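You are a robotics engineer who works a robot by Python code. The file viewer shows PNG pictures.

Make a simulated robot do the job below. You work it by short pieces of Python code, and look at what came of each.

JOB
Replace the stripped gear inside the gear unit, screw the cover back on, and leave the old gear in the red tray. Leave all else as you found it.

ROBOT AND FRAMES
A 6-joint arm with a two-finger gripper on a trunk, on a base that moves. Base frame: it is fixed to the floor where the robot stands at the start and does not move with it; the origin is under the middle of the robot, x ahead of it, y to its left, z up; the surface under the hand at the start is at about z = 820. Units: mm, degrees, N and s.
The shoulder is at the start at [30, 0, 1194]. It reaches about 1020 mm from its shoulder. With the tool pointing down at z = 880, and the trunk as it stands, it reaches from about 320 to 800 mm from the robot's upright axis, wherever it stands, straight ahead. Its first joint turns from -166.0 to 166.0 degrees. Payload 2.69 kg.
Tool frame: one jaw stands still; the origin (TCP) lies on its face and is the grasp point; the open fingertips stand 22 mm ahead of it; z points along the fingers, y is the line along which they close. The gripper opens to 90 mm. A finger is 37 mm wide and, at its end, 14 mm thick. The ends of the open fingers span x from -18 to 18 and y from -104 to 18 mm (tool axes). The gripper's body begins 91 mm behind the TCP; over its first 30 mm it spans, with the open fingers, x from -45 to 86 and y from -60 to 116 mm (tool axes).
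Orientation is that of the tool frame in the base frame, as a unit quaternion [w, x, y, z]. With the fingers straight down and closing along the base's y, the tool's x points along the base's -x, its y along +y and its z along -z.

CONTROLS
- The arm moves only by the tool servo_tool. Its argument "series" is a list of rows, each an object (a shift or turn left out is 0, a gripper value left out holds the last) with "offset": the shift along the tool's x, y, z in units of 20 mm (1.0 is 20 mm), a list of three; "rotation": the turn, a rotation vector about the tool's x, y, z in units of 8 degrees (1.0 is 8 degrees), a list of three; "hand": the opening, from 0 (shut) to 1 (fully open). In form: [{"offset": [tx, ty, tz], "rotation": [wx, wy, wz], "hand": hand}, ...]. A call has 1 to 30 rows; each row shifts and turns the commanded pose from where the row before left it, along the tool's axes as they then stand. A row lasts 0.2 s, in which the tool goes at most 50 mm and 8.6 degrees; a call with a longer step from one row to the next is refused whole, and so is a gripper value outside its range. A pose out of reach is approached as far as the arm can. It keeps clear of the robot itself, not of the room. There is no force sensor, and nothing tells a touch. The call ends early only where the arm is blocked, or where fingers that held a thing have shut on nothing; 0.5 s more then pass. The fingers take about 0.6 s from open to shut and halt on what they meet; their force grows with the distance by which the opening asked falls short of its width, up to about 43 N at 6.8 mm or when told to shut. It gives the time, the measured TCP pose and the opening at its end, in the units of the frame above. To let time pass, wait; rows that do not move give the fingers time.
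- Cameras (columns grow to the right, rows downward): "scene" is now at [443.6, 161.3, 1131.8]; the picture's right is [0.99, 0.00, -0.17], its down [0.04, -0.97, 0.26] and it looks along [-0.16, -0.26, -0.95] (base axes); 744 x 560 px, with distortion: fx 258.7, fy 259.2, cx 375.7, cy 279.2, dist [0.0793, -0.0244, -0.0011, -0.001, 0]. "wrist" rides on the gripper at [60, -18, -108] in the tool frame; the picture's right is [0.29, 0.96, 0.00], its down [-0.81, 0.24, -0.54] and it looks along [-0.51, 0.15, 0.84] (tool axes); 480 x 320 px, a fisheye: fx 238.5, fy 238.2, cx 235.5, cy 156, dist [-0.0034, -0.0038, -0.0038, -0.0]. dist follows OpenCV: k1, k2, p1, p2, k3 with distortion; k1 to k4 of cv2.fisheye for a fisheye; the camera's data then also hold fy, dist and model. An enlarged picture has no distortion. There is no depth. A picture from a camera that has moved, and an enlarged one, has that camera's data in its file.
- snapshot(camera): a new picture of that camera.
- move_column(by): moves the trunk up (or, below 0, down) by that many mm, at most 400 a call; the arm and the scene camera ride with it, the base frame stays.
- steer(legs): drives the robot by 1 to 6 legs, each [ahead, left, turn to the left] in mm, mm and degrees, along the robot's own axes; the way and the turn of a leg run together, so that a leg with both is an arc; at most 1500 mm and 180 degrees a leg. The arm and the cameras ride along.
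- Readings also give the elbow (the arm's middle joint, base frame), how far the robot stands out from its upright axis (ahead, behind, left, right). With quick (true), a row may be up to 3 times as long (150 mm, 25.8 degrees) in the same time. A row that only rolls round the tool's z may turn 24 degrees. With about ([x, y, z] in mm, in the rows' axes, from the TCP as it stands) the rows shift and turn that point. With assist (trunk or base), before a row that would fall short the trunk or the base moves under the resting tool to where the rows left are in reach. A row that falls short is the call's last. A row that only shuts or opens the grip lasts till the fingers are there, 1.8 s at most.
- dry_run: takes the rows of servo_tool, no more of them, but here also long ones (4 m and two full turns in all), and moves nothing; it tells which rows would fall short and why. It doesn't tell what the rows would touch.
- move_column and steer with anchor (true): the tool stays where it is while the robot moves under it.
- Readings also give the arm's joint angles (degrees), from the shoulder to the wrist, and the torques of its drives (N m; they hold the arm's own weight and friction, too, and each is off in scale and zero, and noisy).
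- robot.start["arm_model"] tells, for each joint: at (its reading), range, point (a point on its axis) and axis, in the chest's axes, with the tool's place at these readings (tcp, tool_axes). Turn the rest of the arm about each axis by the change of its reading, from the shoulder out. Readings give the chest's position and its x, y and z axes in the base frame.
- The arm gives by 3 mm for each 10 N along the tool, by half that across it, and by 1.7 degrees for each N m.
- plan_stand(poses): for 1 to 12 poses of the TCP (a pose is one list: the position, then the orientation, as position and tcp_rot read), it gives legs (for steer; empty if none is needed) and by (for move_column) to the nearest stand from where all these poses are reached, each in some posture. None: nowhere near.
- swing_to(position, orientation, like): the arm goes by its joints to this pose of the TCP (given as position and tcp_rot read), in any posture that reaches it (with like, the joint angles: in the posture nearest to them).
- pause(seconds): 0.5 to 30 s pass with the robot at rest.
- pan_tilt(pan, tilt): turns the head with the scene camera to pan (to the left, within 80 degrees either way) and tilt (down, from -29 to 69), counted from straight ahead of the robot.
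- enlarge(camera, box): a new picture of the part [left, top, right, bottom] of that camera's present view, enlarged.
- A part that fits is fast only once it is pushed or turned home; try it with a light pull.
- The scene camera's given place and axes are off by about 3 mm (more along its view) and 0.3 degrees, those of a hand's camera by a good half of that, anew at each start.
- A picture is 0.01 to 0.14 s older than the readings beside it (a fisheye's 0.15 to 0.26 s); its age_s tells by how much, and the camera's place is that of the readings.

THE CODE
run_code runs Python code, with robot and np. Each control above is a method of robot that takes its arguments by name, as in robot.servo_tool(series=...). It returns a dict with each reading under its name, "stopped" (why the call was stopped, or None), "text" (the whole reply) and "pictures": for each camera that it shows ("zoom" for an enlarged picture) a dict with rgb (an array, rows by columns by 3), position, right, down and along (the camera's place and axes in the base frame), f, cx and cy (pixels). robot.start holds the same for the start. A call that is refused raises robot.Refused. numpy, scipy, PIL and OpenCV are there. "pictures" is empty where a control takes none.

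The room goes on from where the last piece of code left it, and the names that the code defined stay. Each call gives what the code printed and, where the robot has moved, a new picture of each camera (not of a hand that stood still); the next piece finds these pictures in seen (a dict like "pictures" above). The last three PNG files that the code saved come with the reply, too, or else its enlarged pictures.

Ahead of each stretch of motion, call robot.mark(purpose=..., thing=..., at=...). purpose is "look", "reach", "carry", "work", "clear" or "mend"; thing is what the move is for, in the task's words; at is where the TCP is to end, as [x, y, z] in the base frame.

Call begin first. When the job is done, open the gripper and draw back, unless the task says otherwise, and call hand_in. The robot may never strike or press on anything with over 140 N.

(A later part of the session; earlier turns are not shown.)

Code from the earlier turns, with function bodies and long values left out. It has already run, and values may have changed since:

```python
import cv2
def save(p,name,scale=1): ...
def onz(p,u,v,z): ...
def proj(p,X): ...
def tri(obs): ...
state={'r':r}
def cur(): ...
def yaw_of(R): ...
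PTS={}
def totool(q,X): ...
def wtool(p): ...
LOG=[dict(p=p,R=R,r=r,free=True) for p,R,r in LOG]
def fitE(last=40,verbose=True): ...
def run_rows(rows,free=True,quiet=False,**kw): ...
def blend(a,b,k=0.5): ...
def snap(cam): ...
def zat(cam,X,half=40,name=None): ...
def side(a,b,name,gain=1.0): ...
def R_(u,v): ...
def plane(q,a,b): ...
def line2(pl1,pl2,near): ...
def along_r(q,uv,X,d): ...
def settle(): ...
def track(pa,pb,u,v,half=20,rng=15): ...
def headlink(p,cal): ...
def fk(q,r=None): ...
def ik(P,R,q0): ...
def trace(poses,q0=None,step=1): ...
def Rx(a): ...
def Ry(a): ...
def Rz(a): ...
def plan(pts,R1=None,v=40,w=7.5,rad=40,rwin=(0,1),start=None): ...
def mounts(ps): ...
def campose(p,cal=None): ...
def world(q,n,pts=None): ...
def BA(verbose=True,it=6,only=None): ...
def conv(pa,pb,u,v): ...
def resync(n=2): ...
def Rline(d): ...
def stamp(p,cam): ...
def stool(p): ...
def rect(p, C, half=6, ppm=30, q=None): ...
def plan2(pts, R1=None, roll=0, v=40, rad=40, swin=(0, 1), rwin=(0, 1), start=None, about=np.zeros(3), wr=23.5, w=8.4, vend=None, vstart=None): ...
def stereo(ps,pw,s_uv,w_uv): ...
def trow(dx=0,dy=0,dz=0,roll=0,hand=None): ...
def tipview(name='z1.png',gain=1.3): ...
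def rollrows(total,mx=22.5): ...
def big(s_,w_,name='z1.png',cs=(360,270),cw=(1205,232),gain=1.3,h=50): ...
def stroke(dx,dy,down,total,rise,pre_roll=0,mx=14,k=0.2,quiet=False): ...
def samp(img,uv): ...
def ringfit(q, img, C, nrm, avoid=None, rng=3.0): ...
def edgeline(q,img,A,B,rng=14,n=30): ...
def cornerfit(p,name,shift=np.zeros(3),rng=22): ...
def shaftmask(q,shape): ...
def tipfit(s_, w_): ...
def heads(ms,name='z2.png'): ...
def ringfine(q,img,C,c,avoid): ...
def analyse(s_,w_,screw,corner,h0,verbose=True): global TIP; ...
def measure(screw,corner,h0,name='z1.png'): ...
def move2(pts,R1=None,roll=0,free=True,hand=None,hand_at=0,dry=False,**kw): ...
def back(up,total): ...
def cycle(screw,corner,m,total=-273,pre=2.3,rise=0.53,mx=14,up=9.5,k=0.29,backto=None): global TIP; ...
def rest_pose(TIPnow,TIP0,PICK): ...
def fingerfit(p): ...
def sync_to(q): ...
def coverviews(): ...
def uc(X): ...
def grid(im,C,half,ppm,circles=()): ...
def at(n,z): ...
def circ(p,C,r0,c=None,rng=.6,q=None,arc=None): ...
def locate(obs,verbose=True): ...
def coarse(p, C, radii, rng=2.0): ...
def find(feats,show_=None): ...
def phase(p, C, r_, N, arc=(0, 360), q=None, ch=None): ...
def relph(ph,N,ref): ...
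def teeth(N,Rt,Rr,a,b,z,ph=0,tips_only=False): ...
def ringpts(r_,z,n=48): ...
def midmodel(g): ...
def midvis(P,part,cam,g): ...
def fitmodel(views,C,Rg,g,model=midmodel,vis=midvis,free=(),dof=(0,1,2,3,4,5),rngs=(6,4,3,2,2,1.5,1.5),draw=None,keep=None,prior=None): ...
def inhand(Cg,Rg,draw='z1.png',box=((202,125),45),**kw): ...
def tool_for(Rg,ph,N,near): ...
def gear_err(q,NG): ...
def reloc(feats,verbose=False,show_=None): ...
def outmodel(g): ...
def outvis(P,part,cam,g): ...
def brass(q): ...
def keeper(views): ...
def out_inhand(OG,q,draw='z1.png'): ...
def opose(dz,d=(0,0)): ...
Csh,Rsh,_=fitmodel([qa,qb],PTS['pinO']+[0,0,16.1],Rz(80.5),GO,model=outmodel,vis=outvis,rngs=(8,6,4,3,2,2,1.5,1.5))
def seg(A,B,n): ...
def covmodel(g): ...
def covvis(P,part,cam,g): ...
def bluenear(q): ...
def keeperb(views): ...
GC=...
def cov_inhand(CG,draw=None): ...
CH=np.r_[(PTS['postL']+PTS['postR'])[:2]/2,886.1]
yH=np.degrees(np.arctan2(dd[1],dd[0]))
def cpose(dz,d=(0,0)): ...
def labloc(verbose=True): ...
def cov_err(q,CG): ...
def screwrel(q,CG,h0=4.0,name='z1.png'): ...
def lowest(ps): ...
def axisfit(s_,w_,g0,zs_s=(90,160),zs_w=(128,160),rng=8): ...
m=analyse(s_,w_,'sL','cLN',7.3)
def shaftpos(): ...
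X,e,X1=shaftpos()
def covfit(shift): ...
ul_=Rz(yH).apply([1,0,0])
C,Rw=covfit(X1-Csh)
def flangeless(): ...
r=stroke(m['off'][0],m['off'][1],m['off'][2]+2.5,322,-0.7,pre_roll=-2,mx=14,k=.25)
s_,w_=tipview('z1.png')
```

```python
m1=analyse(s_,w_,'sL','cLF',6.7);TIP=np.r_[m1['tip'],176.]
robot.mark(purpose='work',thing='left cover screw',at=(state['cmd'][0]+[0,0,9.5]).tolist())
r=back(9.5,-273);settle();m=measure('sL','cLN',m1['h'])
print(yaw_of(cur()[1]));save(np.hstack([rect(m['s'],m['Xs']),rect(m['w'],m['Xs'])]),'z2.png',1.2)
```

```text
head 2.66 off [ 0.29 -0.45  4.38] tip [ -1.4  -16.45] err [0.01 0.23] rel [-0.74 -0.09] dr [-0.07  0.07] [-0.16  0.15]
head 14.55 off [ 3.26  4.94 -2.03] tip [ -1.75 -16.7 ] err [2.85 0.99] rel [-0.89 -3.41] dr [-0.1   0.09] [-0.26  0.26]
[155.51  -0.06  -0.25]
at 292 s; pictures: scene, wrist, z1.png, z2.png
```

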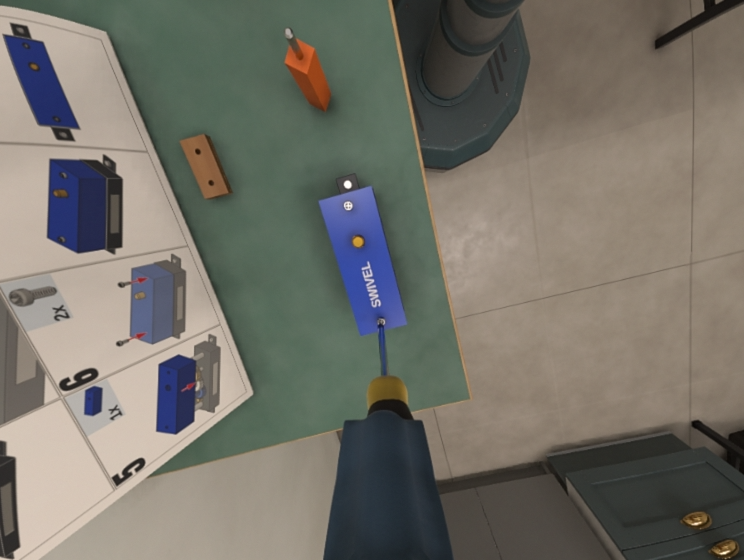

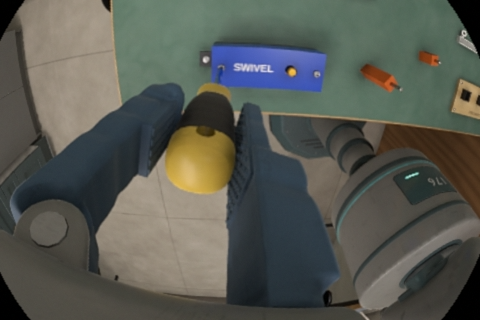

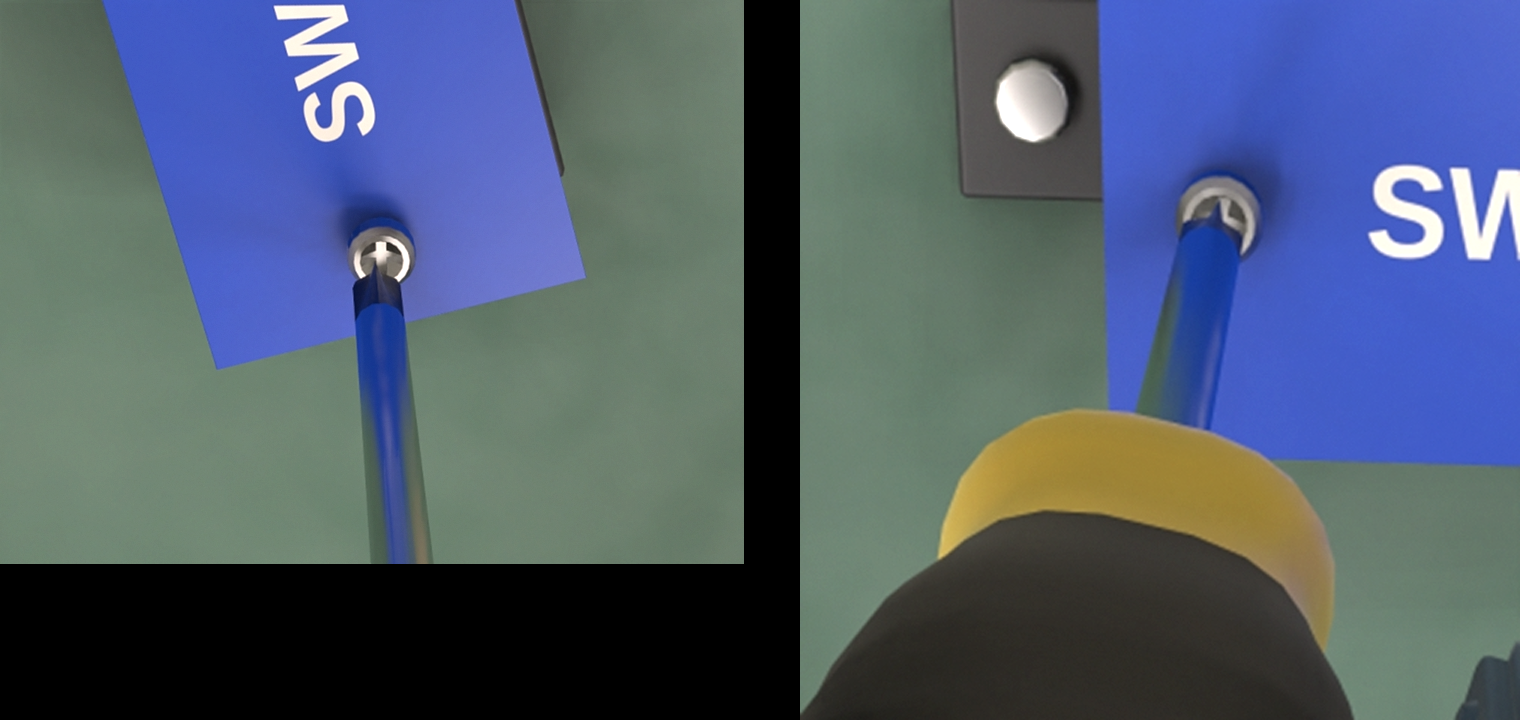

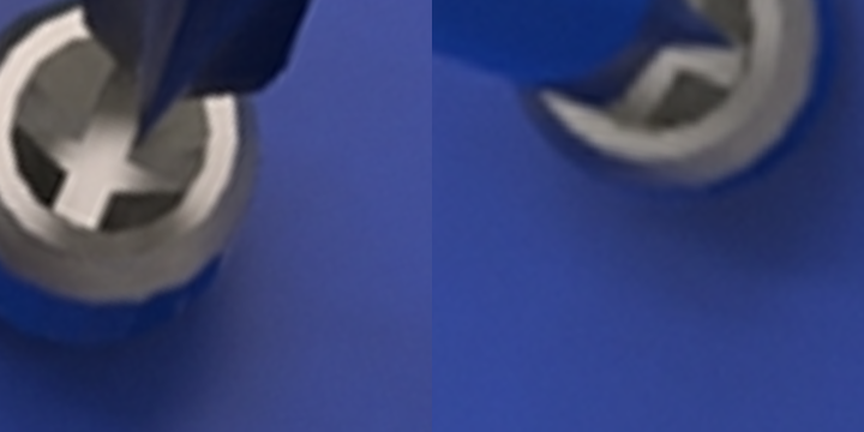

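```python
import io,contextlib
SX={'sL':60.13,'sR':-60.13};SREL={'sL':np.array([-.4,.6]),'sR':np.array([0.,0.])}
def measure2(screw,h0,name='z1.png'):
    global TIP
    s_,w_=tipview(name);tp=tipfit(s_,w_);TIP=np.r_[tp,176.]
    with contextlib.redirect_stdout(io.StringIO()) as f_:
        vs=[campose(zat('scene',CH+ul_*d,48)) for d in(-45,45)]+[campose(zat('wrist',CH+ul_*d,32)) for d in(-45,45)]
        C,Rw,_=fitmodel(vs,CH+[.5,.2,0]+.5*(cur()[0]-state['cmd'][0])*[1,1,0],Rz(yH),GC,model=covmodel,vis=lambda P,part,cam,g:part<4,keep=keeperb2(vs),rngs=(16,12,8,6,4,3,2,2,1.5))
    qs,qw=campose(s_),campose(w_);X=C+Rw.apply(np.r_[SREL[screw]+[SX[screw],0],h0])
    ms,mw=shaftmask(stool(s_),s_['rgb'].shape),shaftmask(wtool(w_),w_['rgb'].shape);n=np.array([0,0,1.])
    a,sa=ringfit(qs,s_['rgb'],X,n,ms,rng=1.0);b,sb=ringfit(qw,w_['rgb'],X,n,mw,rng=1.0)
    a,ra=ringfine(qs,s_['rgb'],X,a,ms);b,rb=ringfine(qw,w_['rgb'],X,b,mw)
    Xs,es=tri([(qs,*a),(qw,*b)]);S=totool(qw,Xs);rel_=Rw.inv().apply(Xs-C)-[SX[screw],0,0]
    m=dict(h=rel_[2],off=S-[tp[0],tp[1],173.3],tip=tp,S=S,Xs=Xs,s=s_,w=w_,rel=rel_,err=es[0],C=C,Rw=Rw)
    print('head',round(m['h'],2),'off',m['off'],'tip',tp,'err',round(es[0],2),'rel',rel_[:2],'dr',ra,rb,'|',f_.getvalue()[:22],C-CH,(Rz(-yH)*Rw).as_euler('ZYX',degrees=True))
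    return m
def keeperb2(views):
    M=[cv2.dilate(bluenear(q).astype(np.uint8),np.ones((15,15),np.uint8)).astype(bool) for q in views]
    return lambda vi,X,uv: M[vi][np.clip(uv[:,1].astype(int),0,M[vi].shape[0]-1),np.clip(uv[:,0].astype(int),0,M[vi].shape[1]-1)]
def crosspic(m): save(np.hstack([rect(m['s'],m['Xs']),rect(m['w'],m['Xs'])]),'z2.png',1.2)
m=measure2('sL',6.7);crosspic(m)
```

```text
head 6.72 off [-0.56  0.25  6.75] tip [ -1.75 -16.7 ] err 0.01 rel [-0.34  0.41] dr [ 0.05 -0.  ] [ 0.03 -0.01] | fit n 352 mad 0.29 sd  [0.48 0.47 0.92] [ 0.04  0.34 -0.38]
at 292 s; pictures: z1.png, z2.png
```

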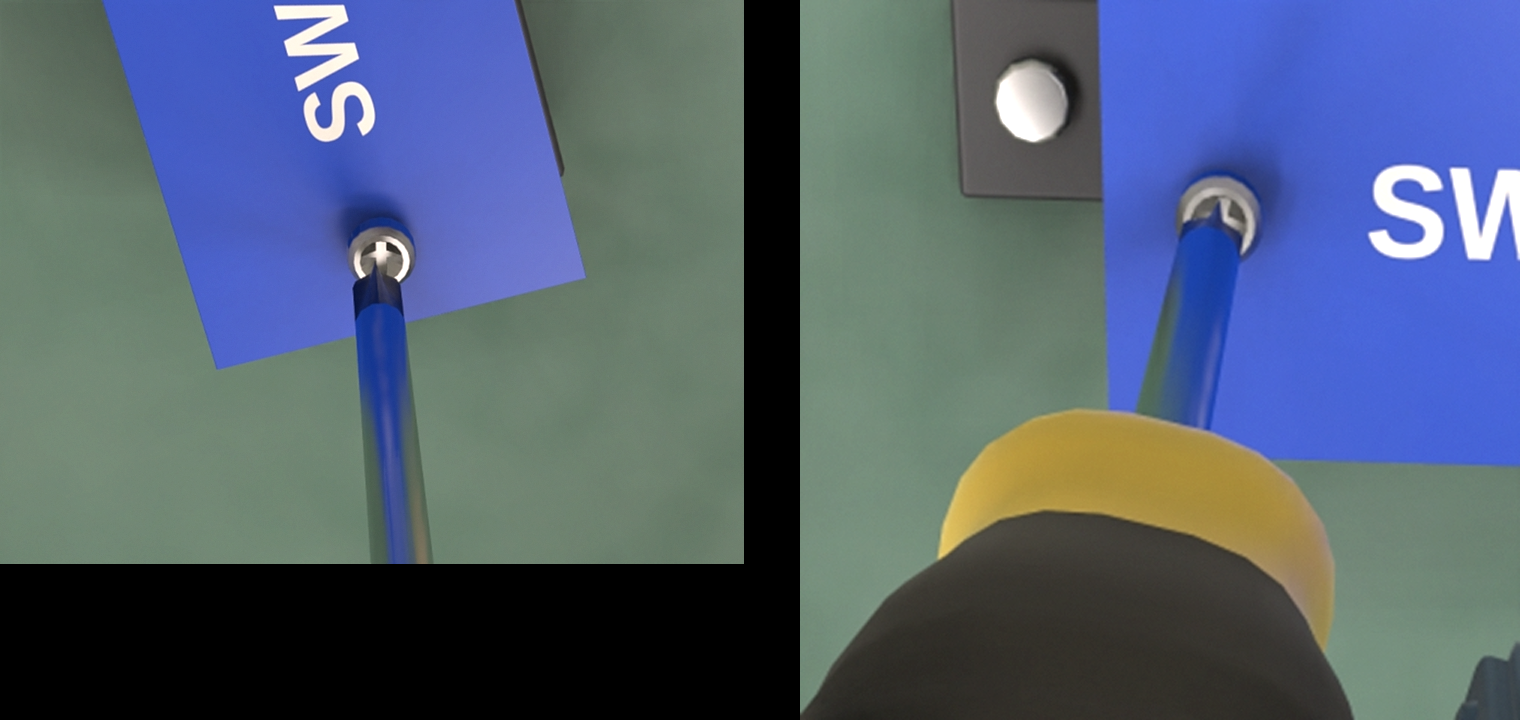

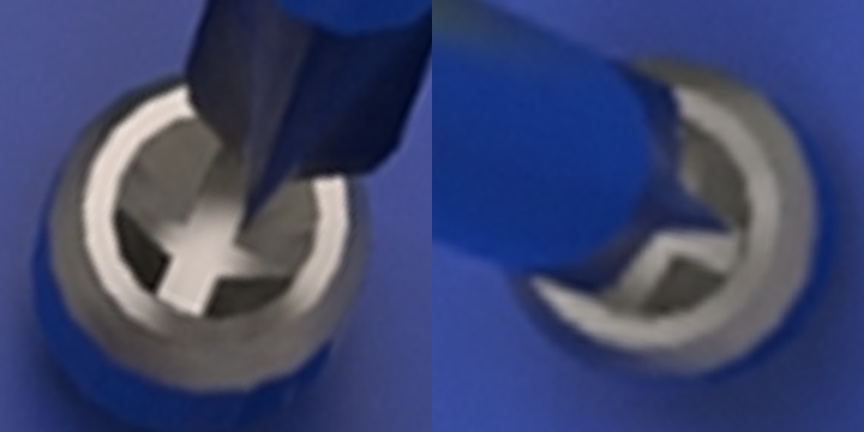

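```python
def cycle2(screw,m,total=273,pre=2.5,backto=None,up=9.8,pre_roll=0):
    global TIP
    TIP=np.r_[m['tip'],176.0];rise=-0.8*total/360
    assert np.hypot(*m['off'][:2])<2.5 and 3<m['off'][2]<14 and m['err']<.3
    robot.mark(purpose='work',thing=('left' if screw=='sL' else 'right')+' cover screw',at=state['cmd'][0].tolist())
    r=stroke(m['off'][0],m['off'][1],m['off'][2]+pre,total,rise,pre_roll=pre_roll,mx=14,k=.25,quiet=True)
    print('  end q7',r['joint angles'][6],'tau',r['joint torques'],'dz',round(cur()[0][2]-state['cmd'][0][2],1),'yaw err',(cur()[1]*state['cmd'][1].inv()).as_rotvec(degrees=True),r['stopped'])
    assert not r['stopped']
    back(up,-total if backto is None else backto);settle()
    m2=measure2(screw,m['h']+rise);SREL[screw]=m2['rel'][:2] if m2['err']<.2 else SREL[screw];return m2
for i in range(3):
    h=m['h'];m=cycle2('sL',m)
    if abs(m['h']-(h-.6))>.3: break
crosspic(m)
```

```text
end q7 160.4 tau [1.06, -21.9, -0.45, -8.09, 0.04, -1.2, 0.14] dz 3.7 yaw err [-0.32  0.74  0.09] None
head 6.18 off [-0.39  1.25  7.86] tip [ -1.55 -16.65] err 0.01 rel [-0.33  0.42] dr [ 0.05 -0.  ] [ 0.04 -0.02] | fit n 352 mad 0.2 sd [ [ 1.26 -0.17 -0.23] [ 0.14  0.28 -0.21]
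  end q7 160.1 tau [1.27, -23.98, -0.11, -8.79, -0.16, -1.07, 0.1] dz 4.1 yaw err [-0.28  0.9   0.09] None
head 5.61 off [-1.65 -1.05  8.7 ] tip [ -0.15 -16.35] err 0.01 rel [-0.33  0.41] dr [ 0.05 -0.01] [ 0.01 -0.01] | fit n 359 mad 0.2 sd [ [ 0.93  0.17 -0.36] [ 0.03  0.27 -0.46]
  end q7 160.4 tau [1.02, -22.91, -0.02, -8.3, -0.06, -1.33, 0.24] dz 5.8 yaw err [-0.34  1.   -0.07] None
head 4.86 off [-2.3   0.7   8.48] tip [  0.65 -16.4 ] err 0.06 rel [-0.32  0.38] dr [ 0.05 -0.01] [-0.  0.] | fit n 351 mad 0.28 sd  [ 1.88  0.55 -0.15] [ 0.14 -0.04 -0.74]
at 321 s; pictures: scene, wrist, z1.png, z2.png
```

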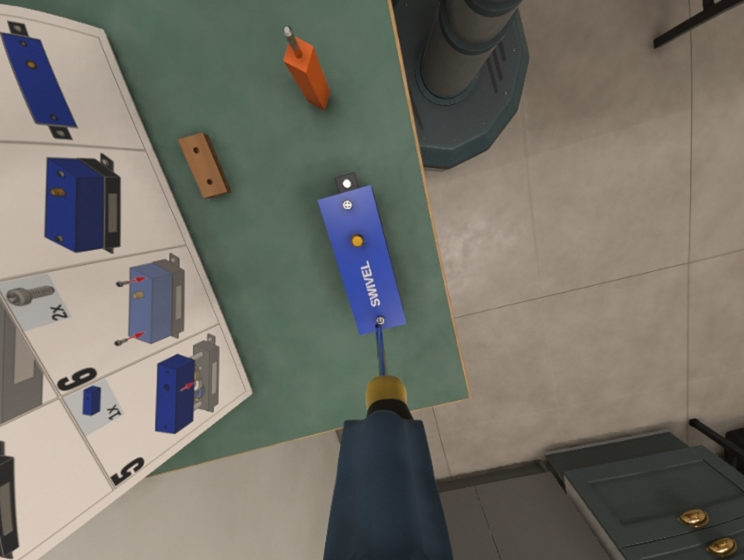

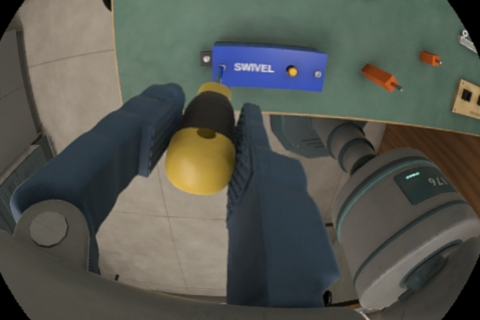

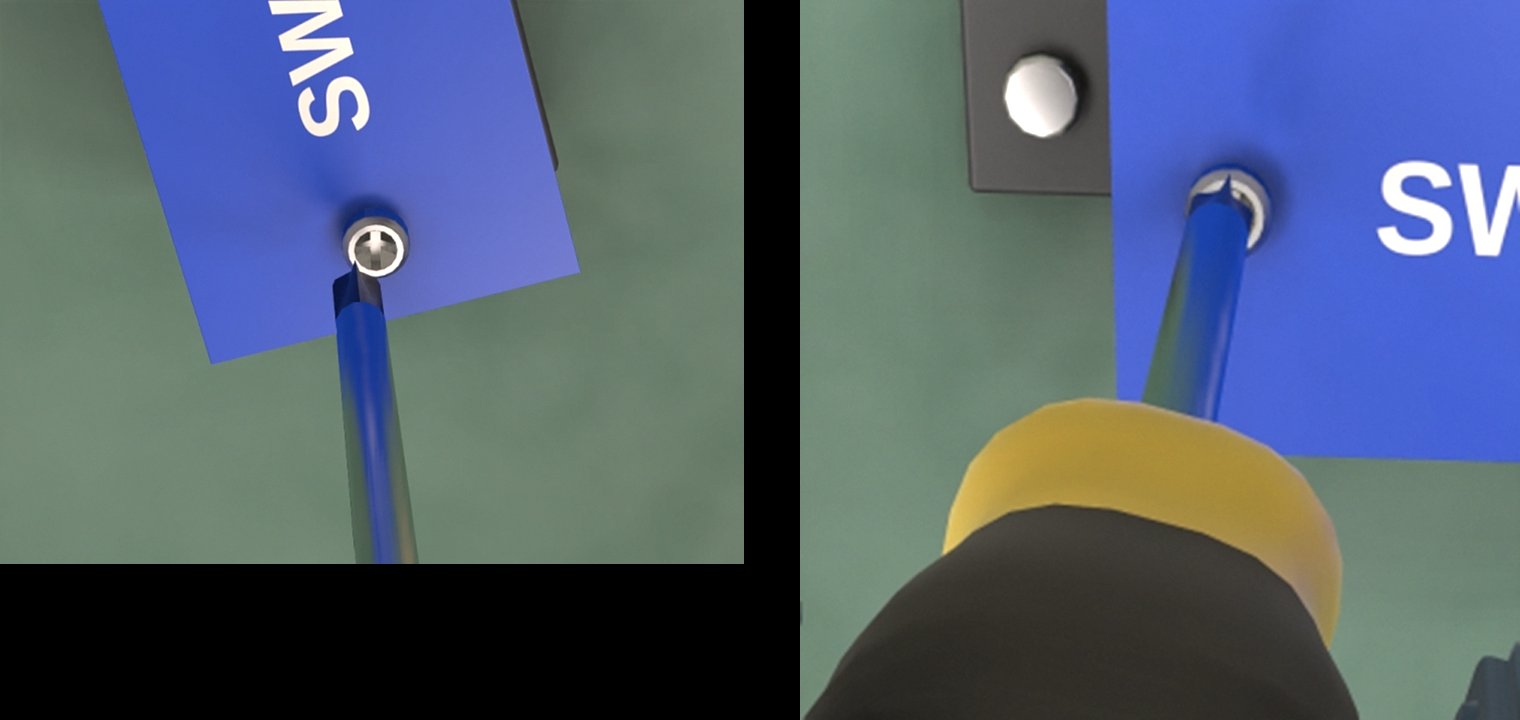

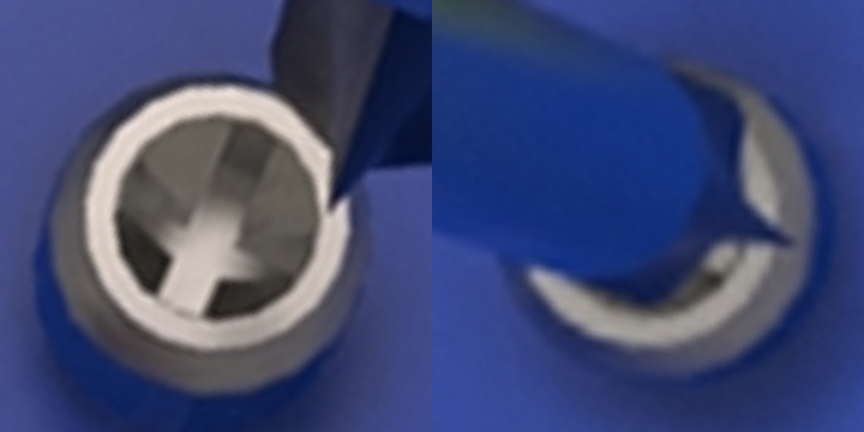

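```python
By,e1=stereo(m['s'],m['w'],(355,260),(1252,213));Bx,e2=stereo(m['s'],m['w'],(333,283),(1228,174));print(By,e1,Bx,e2)
m=cycle2('sL',m,pre=2.2,backto=-183);crosspic(m)
```

```text
[  1.12 -13.52 173.53] 0.05 [  3.96 -16.76 173.64] 0.05
  end q7 160.5 tau [0.79, -21.47, -0.7, -7.17, -0.13, -0.82, 0.26] dz 7.0 yaw err [-0.14  0.45  0.18] None
head 3.87 off [-1.49 -0.97  7.6 ] tip [  1.8 -16.2] err 0.05 rel [-0.24  0.35] dr [ 0.05 -0.01] [ 0.03 -0.02] | fit n 359 mad 0.2 sd [ [ 0.48 -0.19 -0.54] [ 0.16 -0.06  0.17]
at 330 s; pictures: scene, wrist, z1.png, z2.png
```

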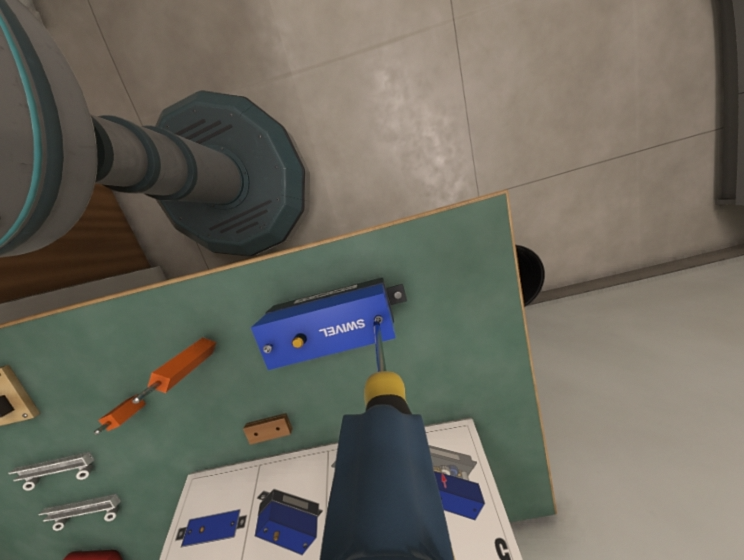

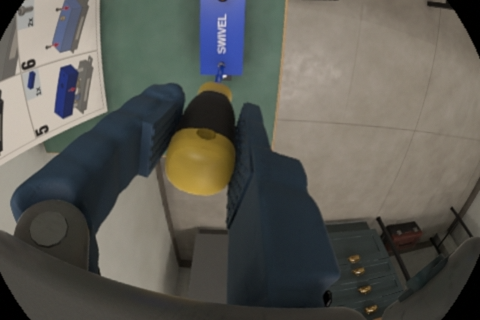

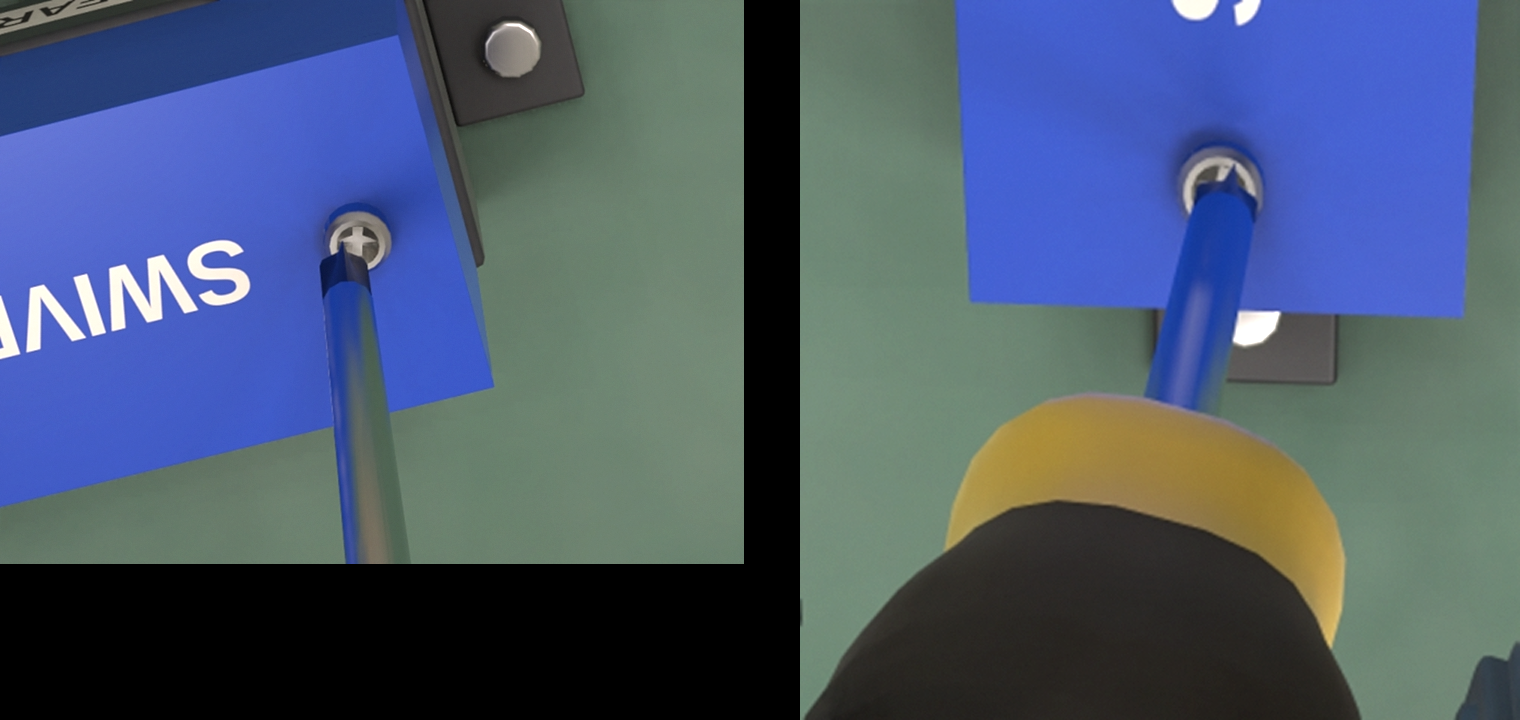

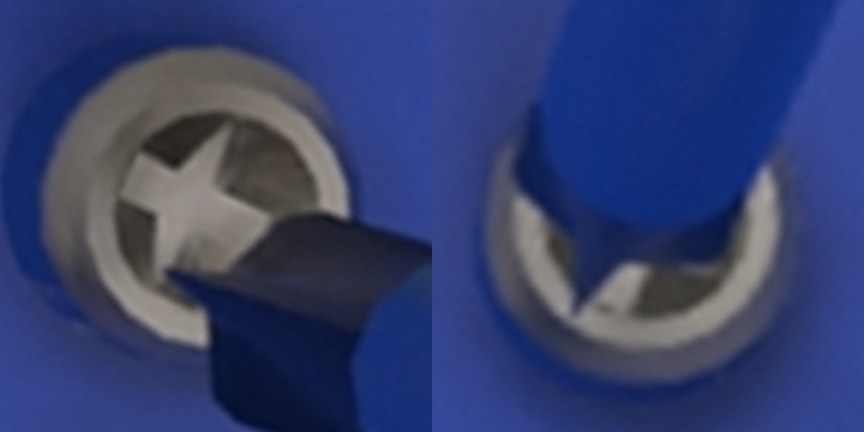

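```python
By,e1=stereo(m['s'],m['w'],(343,241),(1257,201));Bx,e2=stereo(m['s'],m['w'],(321,265),(1233,163));print(By,e1,Bx,e2,cur()[0]-state['cmd'][0],state['r']['joint torques'])
for c in('cLF','cLN'): analyse(m['s'],m['w'],'sL',c,4.2)
for i,l in enumerate(LOG):
    r=l['r']
    if 55<r['time_s']<70 or 115<r['time_s']<135: print(i,r['time_s'],r['position'],r['joint angles'][6],r['joint torques'])
```

```text
[  2.22 -13.4  173.57] 0.09 [  5.04 -16.6  173.32] 0.07 [ 0.6  -0.3   3.82] [0.96, -24.57, -0.61, -8.56, 0.0, -0.15, 0.22]
head 4.09 off [-1.49 -0.92  7.61] tip [  1.8  -16.25] err [0.06 0.05] rel [-0.6  -0.21] dr [ 0.05 -0.01] [ 0.03 -0.02]
head 6.56 off [-1.5  -0.95  7.72] tip [  1.8  -16.25] err [0.77 0.05] rel [-0.9  -1.33] dr [0.06 0.01] [ 0.03 -0.01]
21 56.1 [415.5, 119.5, 1062.7] 149.2 [1.33, -23.39, -1.0, -8.51, 0.02, -0.58, 0.09]
22 56.6 [415.5, 119.6, 1062.7] 149.2 [0.81, -23.56, -0.13, -7.88, 0.02, -0.5, 0.09]
23 58.7 [411.2, 132.6, 1063.2] 105.1 [0.47, -21.08, -0.42, -5.89, 0.02, -0.01, 0.25]
24 59.2 [411.2, 132.6, 1063.2] 105.2 [0.77, -21.92, 0.2, -6.44, 0.15, -0.09, 0.18]
25 63.7 [410.8, 107.7, 1063.5] -166.3 [0.86, -22.3, -0.66, -8.15, -0.15, -0.77, 0.29]
26 64.2 [410.7, 107.8, 1063.5] -166.3 [1.22, -22.29, -0.3, -7.96, -0.08, -0.9, 0.2]
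27 67.8 [411.3, 132.1, 1071.7] 105.0 [0.89, -25.5, -0.66, -8.44, -0.19, -0.24, 0.13]
28 68.3 [411.1, 130.7, 1072.3] 105.0 [0.58, -25.03, -0.13, -9.93, -0.1, -0.2, 0.16]
42 116.1 [412.1, 125.8, 1072.8] 107.3 [1.77, -25.15, -0.33, -8.5, -0.05, -0.27, 0.05]
43 116.6 [412.1, 125.9, 1072.9] 107.2 [1.2, -25.42, -0.58, -8.37, 0.01, -0.31, 0.17]
44 118.8 [393.9, -5.1, 1071.8] 139.6 [0.48, -19.69, -0.6, -7.91, -0.04, -0.31, 0.09]
45 119.3 [393.9, -5.1, 1072.0] 139.5 [1.76, -19.79, 0.27, -7.87, -0.02, -0.2, 0.05]
46 125.3 [382.2, -13.2, 1063.3] -165.4 [0.19, -16.11, 0.08, -5.47, -0.09, -0.96, 0.18]
47 128.9 [394.5, 7.5, 1069.8] 109.1 [0.94, -21.03, -0.05, -7.92, -0.06, -0.09, 0.27]
48 129.4 [394.5, 7.3, 1070.0] 109.0 [1.0, -20.65, -0.24, -7.95, -0.08, -0.24, 0.08]
49 134.9 [381.6, -13.2, 1063.7] -164.9 [0.78, -15.7, 0.1, -6.17, 0.12, -0.45, 0.15]
at 330 s; pictures: none, as the robot has not moved
```

```python
def report():
    r=state['r'];print('psi',round(yaw_of(state['cmd'][1])[0],1),'q7',r['joint angles'][6],'tau',r['joint torques'],'d',cur()[0]-state['cmd'][0],'rot err',(cur()[1]*state['cmd'][1].inv()).as_rotvec(degrees=True),'gap',[v for k,v in r.items() if 'open' in k or 'gap' in k])
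report()
TIP=np.r_[m['tip'],176.0]
robot.mark(purpose='work',thing='left cover screw',at=(state['cmd'][0]-[0,0,7]).tolist())
r=stroke(m['off'][0],m['off'][1],m['off'][2]+3.5,60,-.1,mx=8,k=.25,quiet=True);report()
settle();report();s_,w_=tipview('z1.png',1.6)
```

```text
psi 66.0 q7 -18.2 tau [0.96, -24.57, -0.61, -8.56, 0.0, -0.15, 0.22] d [ 0.6  -0.3   3.82] rot err [-0.22  0.13 -0.34] gap [31.1]
psi 6.0 q7 39.9 tau [1.2, -19.37, -0.64, -5.39, -0.13, -0.2, 0.35] d [ 2.45 -1.24  9.21] rot err [0.33 0.25 0.19] gap [31.1]
psi 6.0 q7 40.2 tau [2.1, -18.83, -0.22, -4.63, -0.11, -0.41, 0.29] d [ 2.25 -1.04  9.21] rot err [0.22 0.24 0.07] gap [31.1]
at 333 s; pictures: scene, wrist, z1.png
```

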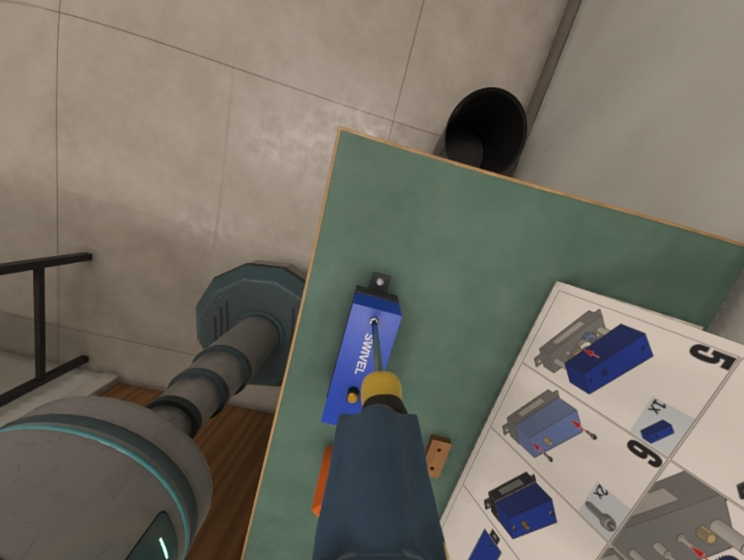

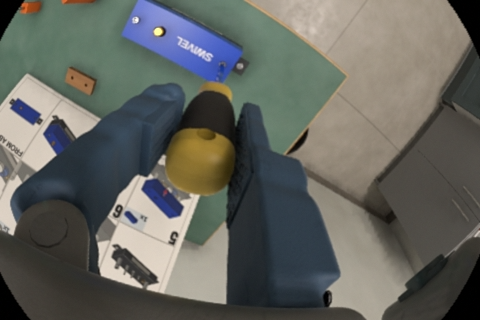

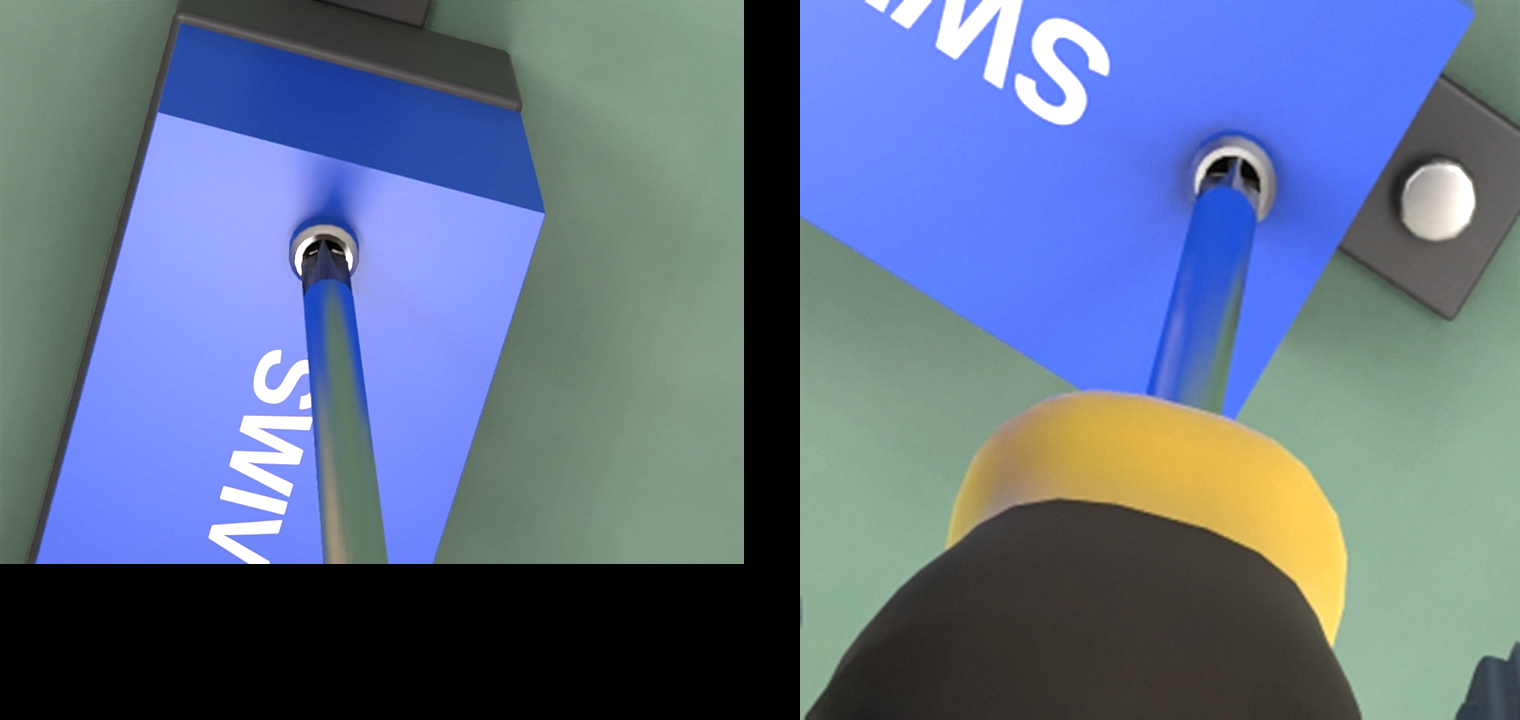

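```python
def tipzoom(name='z1.png',gain=1.8):
    s_=zat('scene',(377,325),45);w_=zat('wrist',(220,80),27);ims=[]
    for p_,q_,k in((s_,stool(s_),55),(w_,wtool(w_),45)):
        u,v=proj(q_,TIP-[0,0,3]);ims.append(cv2.resize(cv2.getRectSubPix(p_['rgb'],(2*k,2*k),(float(u),float(v))),(600,600),interpolation=cv2.INTER_CUBIC))
    h_=zat('wrist',(203,140),45);ims.append((cv2.resize(h_['rgb'],(600,600))/gain*1.2).astype(np.uint8))
    save(np.clip(np.hstack(ims)*float(gain),0,255).astype(np.uint8),name)
tipzoom('z2.png')
robot.mark(purpose='work',thing='left cover screw',at=cur()[0].tolist())
r=stroke(0,0,0,30,-.05,mx=8,k=.25,quiet=True);report();settle();report();tipzoom()
```

```text
psi -24.0 q7 69.0 tau [2.26, -19.66, -0.61, -5.74, 0.21, -0.76, 0.57] d [ 1.81 -0.91  8.26] rot err [0.07 0.34 0.46] gap [31.1]
psi -24.0 q7 69.3 tau [1.05, -19.96, -0.78, -5.37, -0.16, -0.75, 0.35] d [ 2.11 -0.91  8.26] rot err [-0.04  0.36  0.23] gap [31.1]
at 336 s; pictures: scene, wrist, z2.png, z1.png
```

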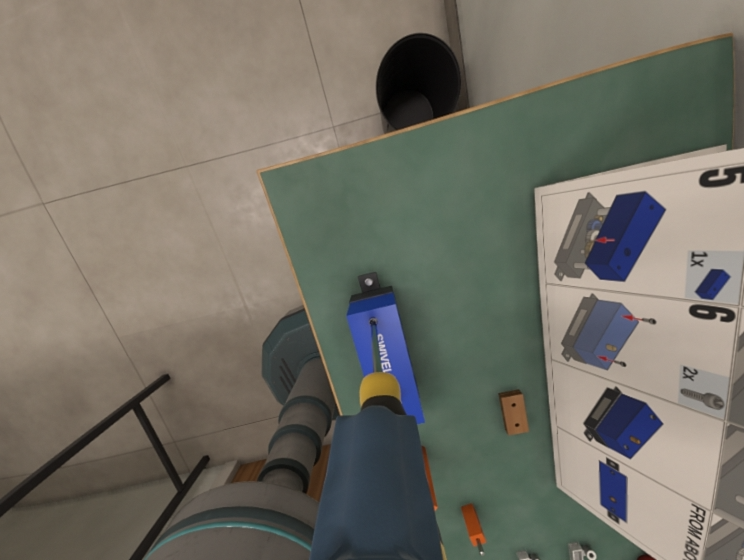

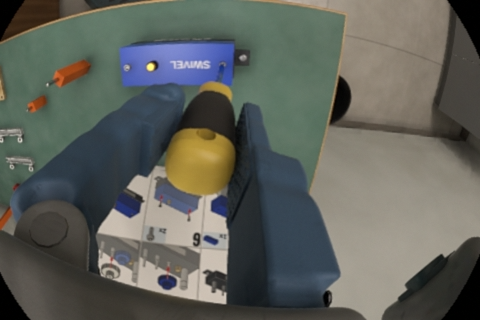

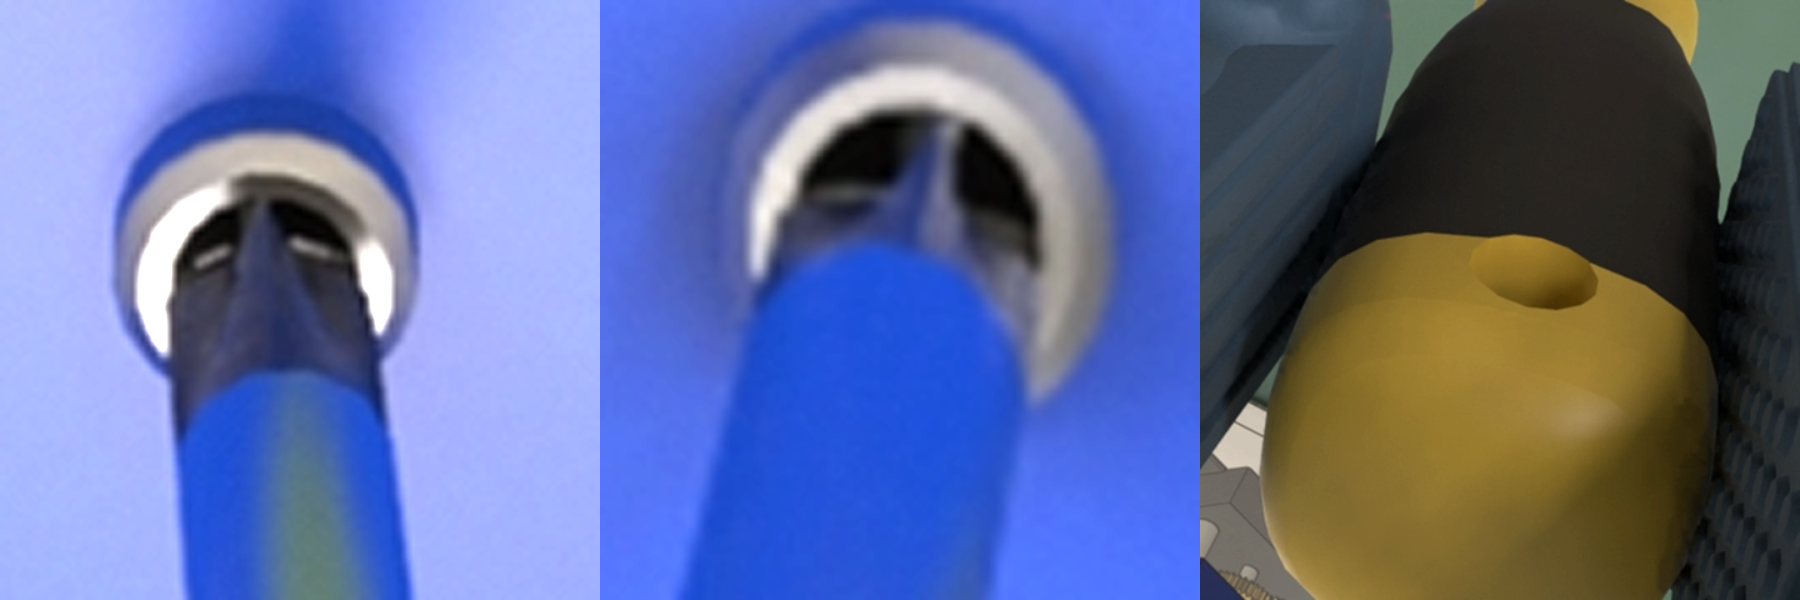

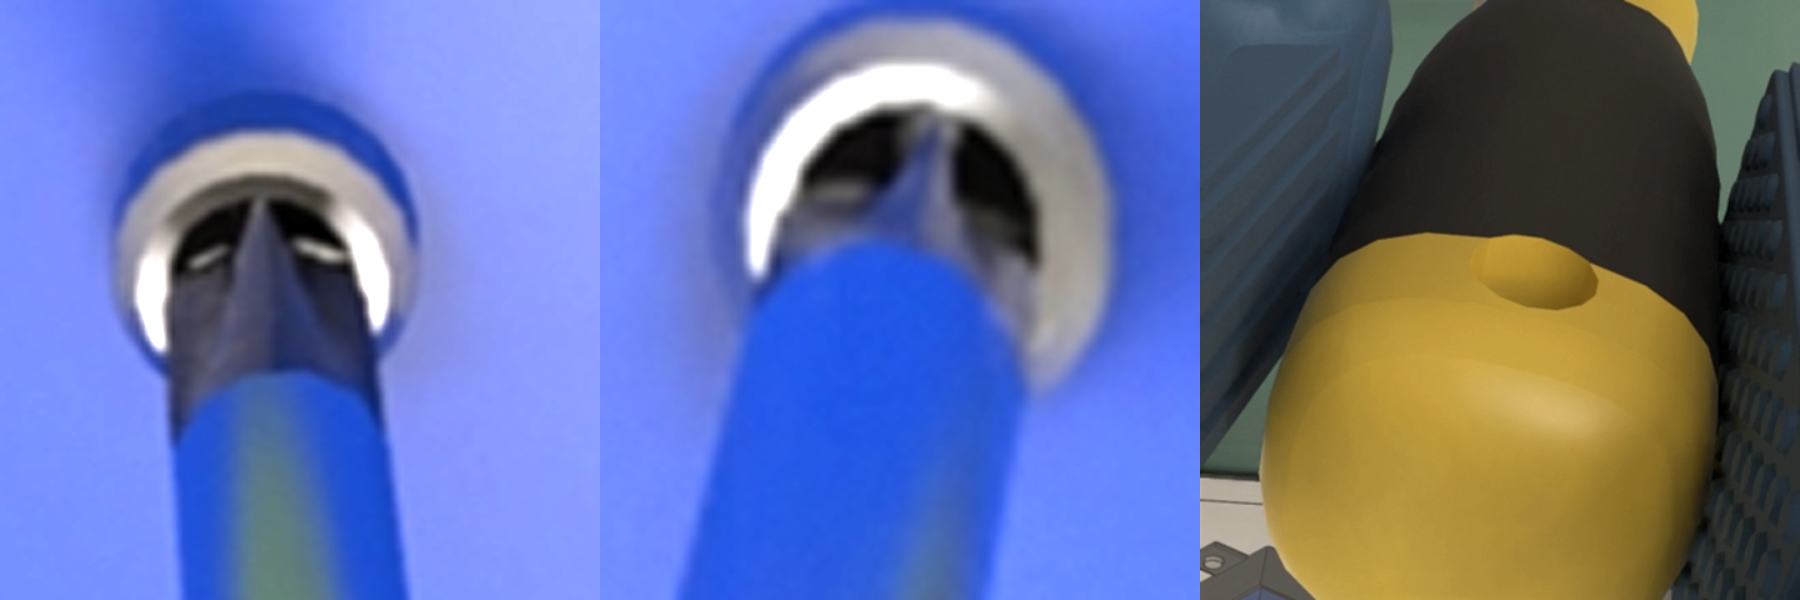

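```python
robot.mark(purpose='work',thing='left cover screw',at=cur()[0].tolist())
r=stroke(0,0,0,15,-.5,mx=8,k=.25,quiet=True);report();settle();report();tipzoom()
def taus(n=6):
    T_=np.array([robot.snapshot(camera='scene').get('joint torques',[np.nan]*7) for i in range(n)]);print(T_.mean(0),T_.std(0))
taus()
```

```text
psi -39.0 q7 83.4 tau [1.61, -19.23, -0.68, -5.51, -0.02, -0.28, 0.69] d [ 1.85 -2.39  8.46] rot err [0.15 0.07 0.83] gap [31.1]
psi -39.0 q7 83.7 tau [1.4, -18.89, -0.35, -5.06, 0.14, -0.25, 0.65] d [ 1.85 -2.09  8.36] rot err [0.04 0.11 0.83] gap [31.1]
[nan nan nan nan nan nan nan] [nan nan nan nan nan nan nan]
at 337 s; pictures: scene, wrist, z1.png
```

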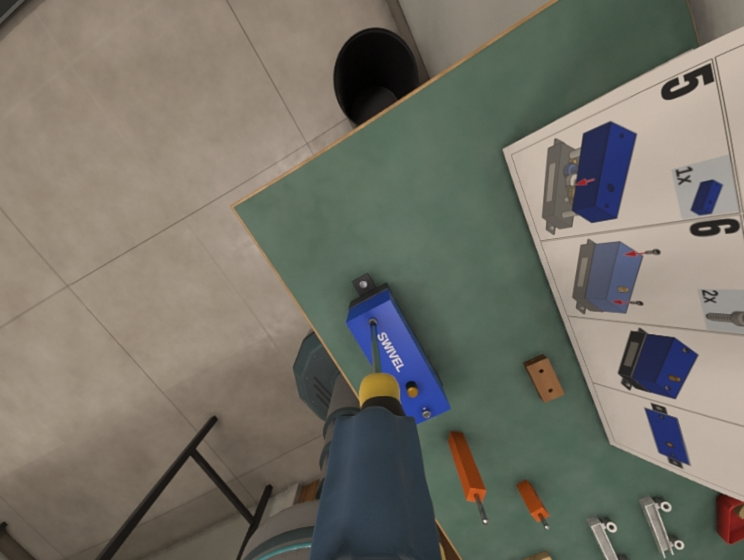

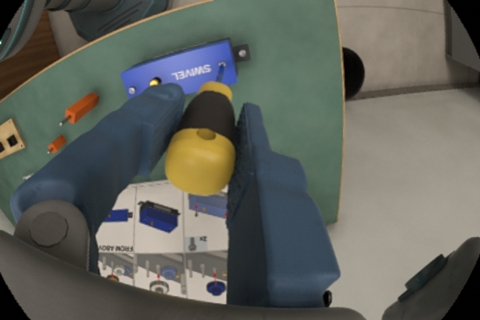

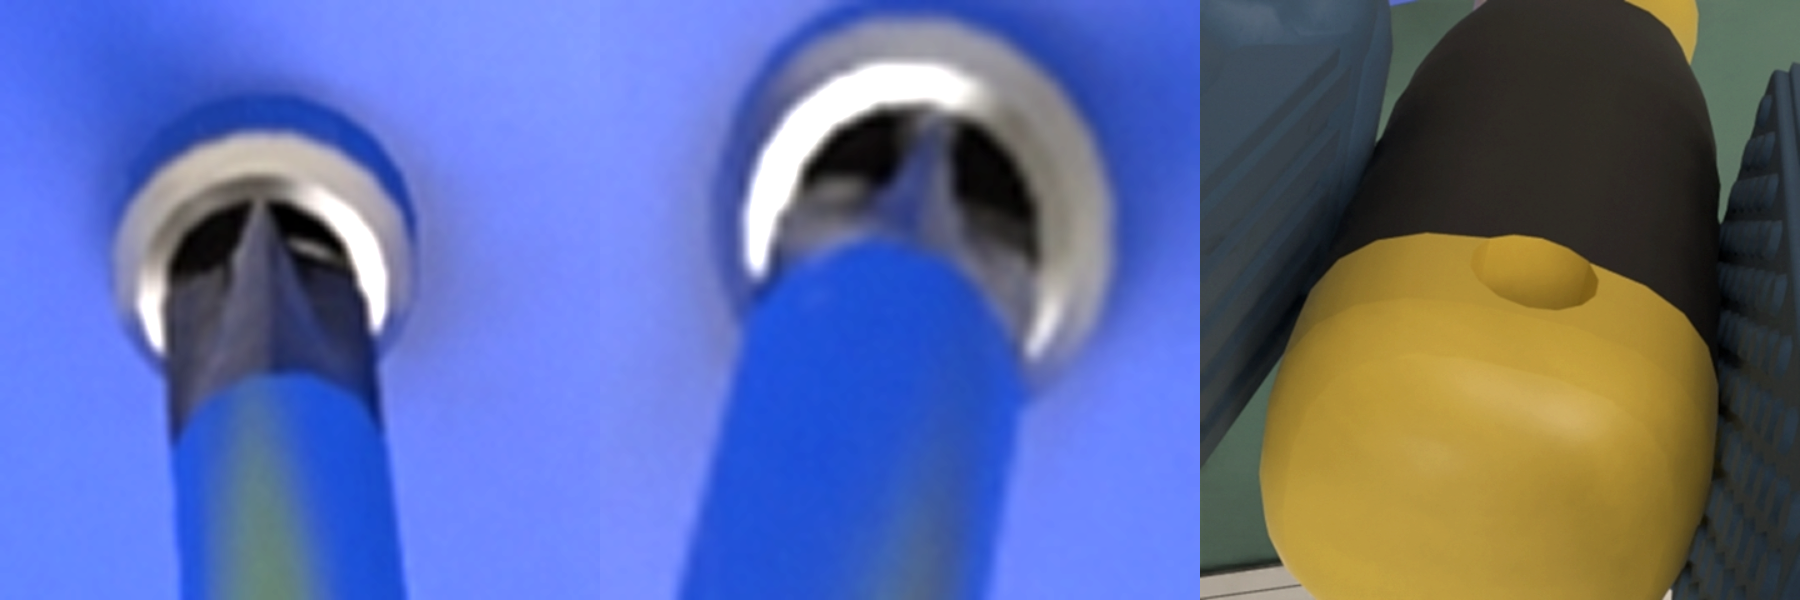

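```python
robot.mark(purpose='work',thing='left cover screw',at=cur()[0].tolist())
r=stroke(0,0,0,12,-.5,mx=8,k=.25,quiet=True);report();settle();report();tipzoom()
```

```text
psi -51.0 q7 95.4 tau [1.42, -17.7, -0.62, -3.92, 0.28, -0.58, 0.79] d [ 1.62 -1.33  9.76] rot err [-0.26 -0.    0.84] gap [31.1]
psi -51.0 q7 95.5 tau [1.42, -17.9, -0.38, -5.52, 0.36, -0.72, 0.81] d [ 1.92 -1.23  9.76] rot err [-0.1   0.05  0.84] gap [31.1]
at 338 s; pictures: scene, wrist, z1.png
```

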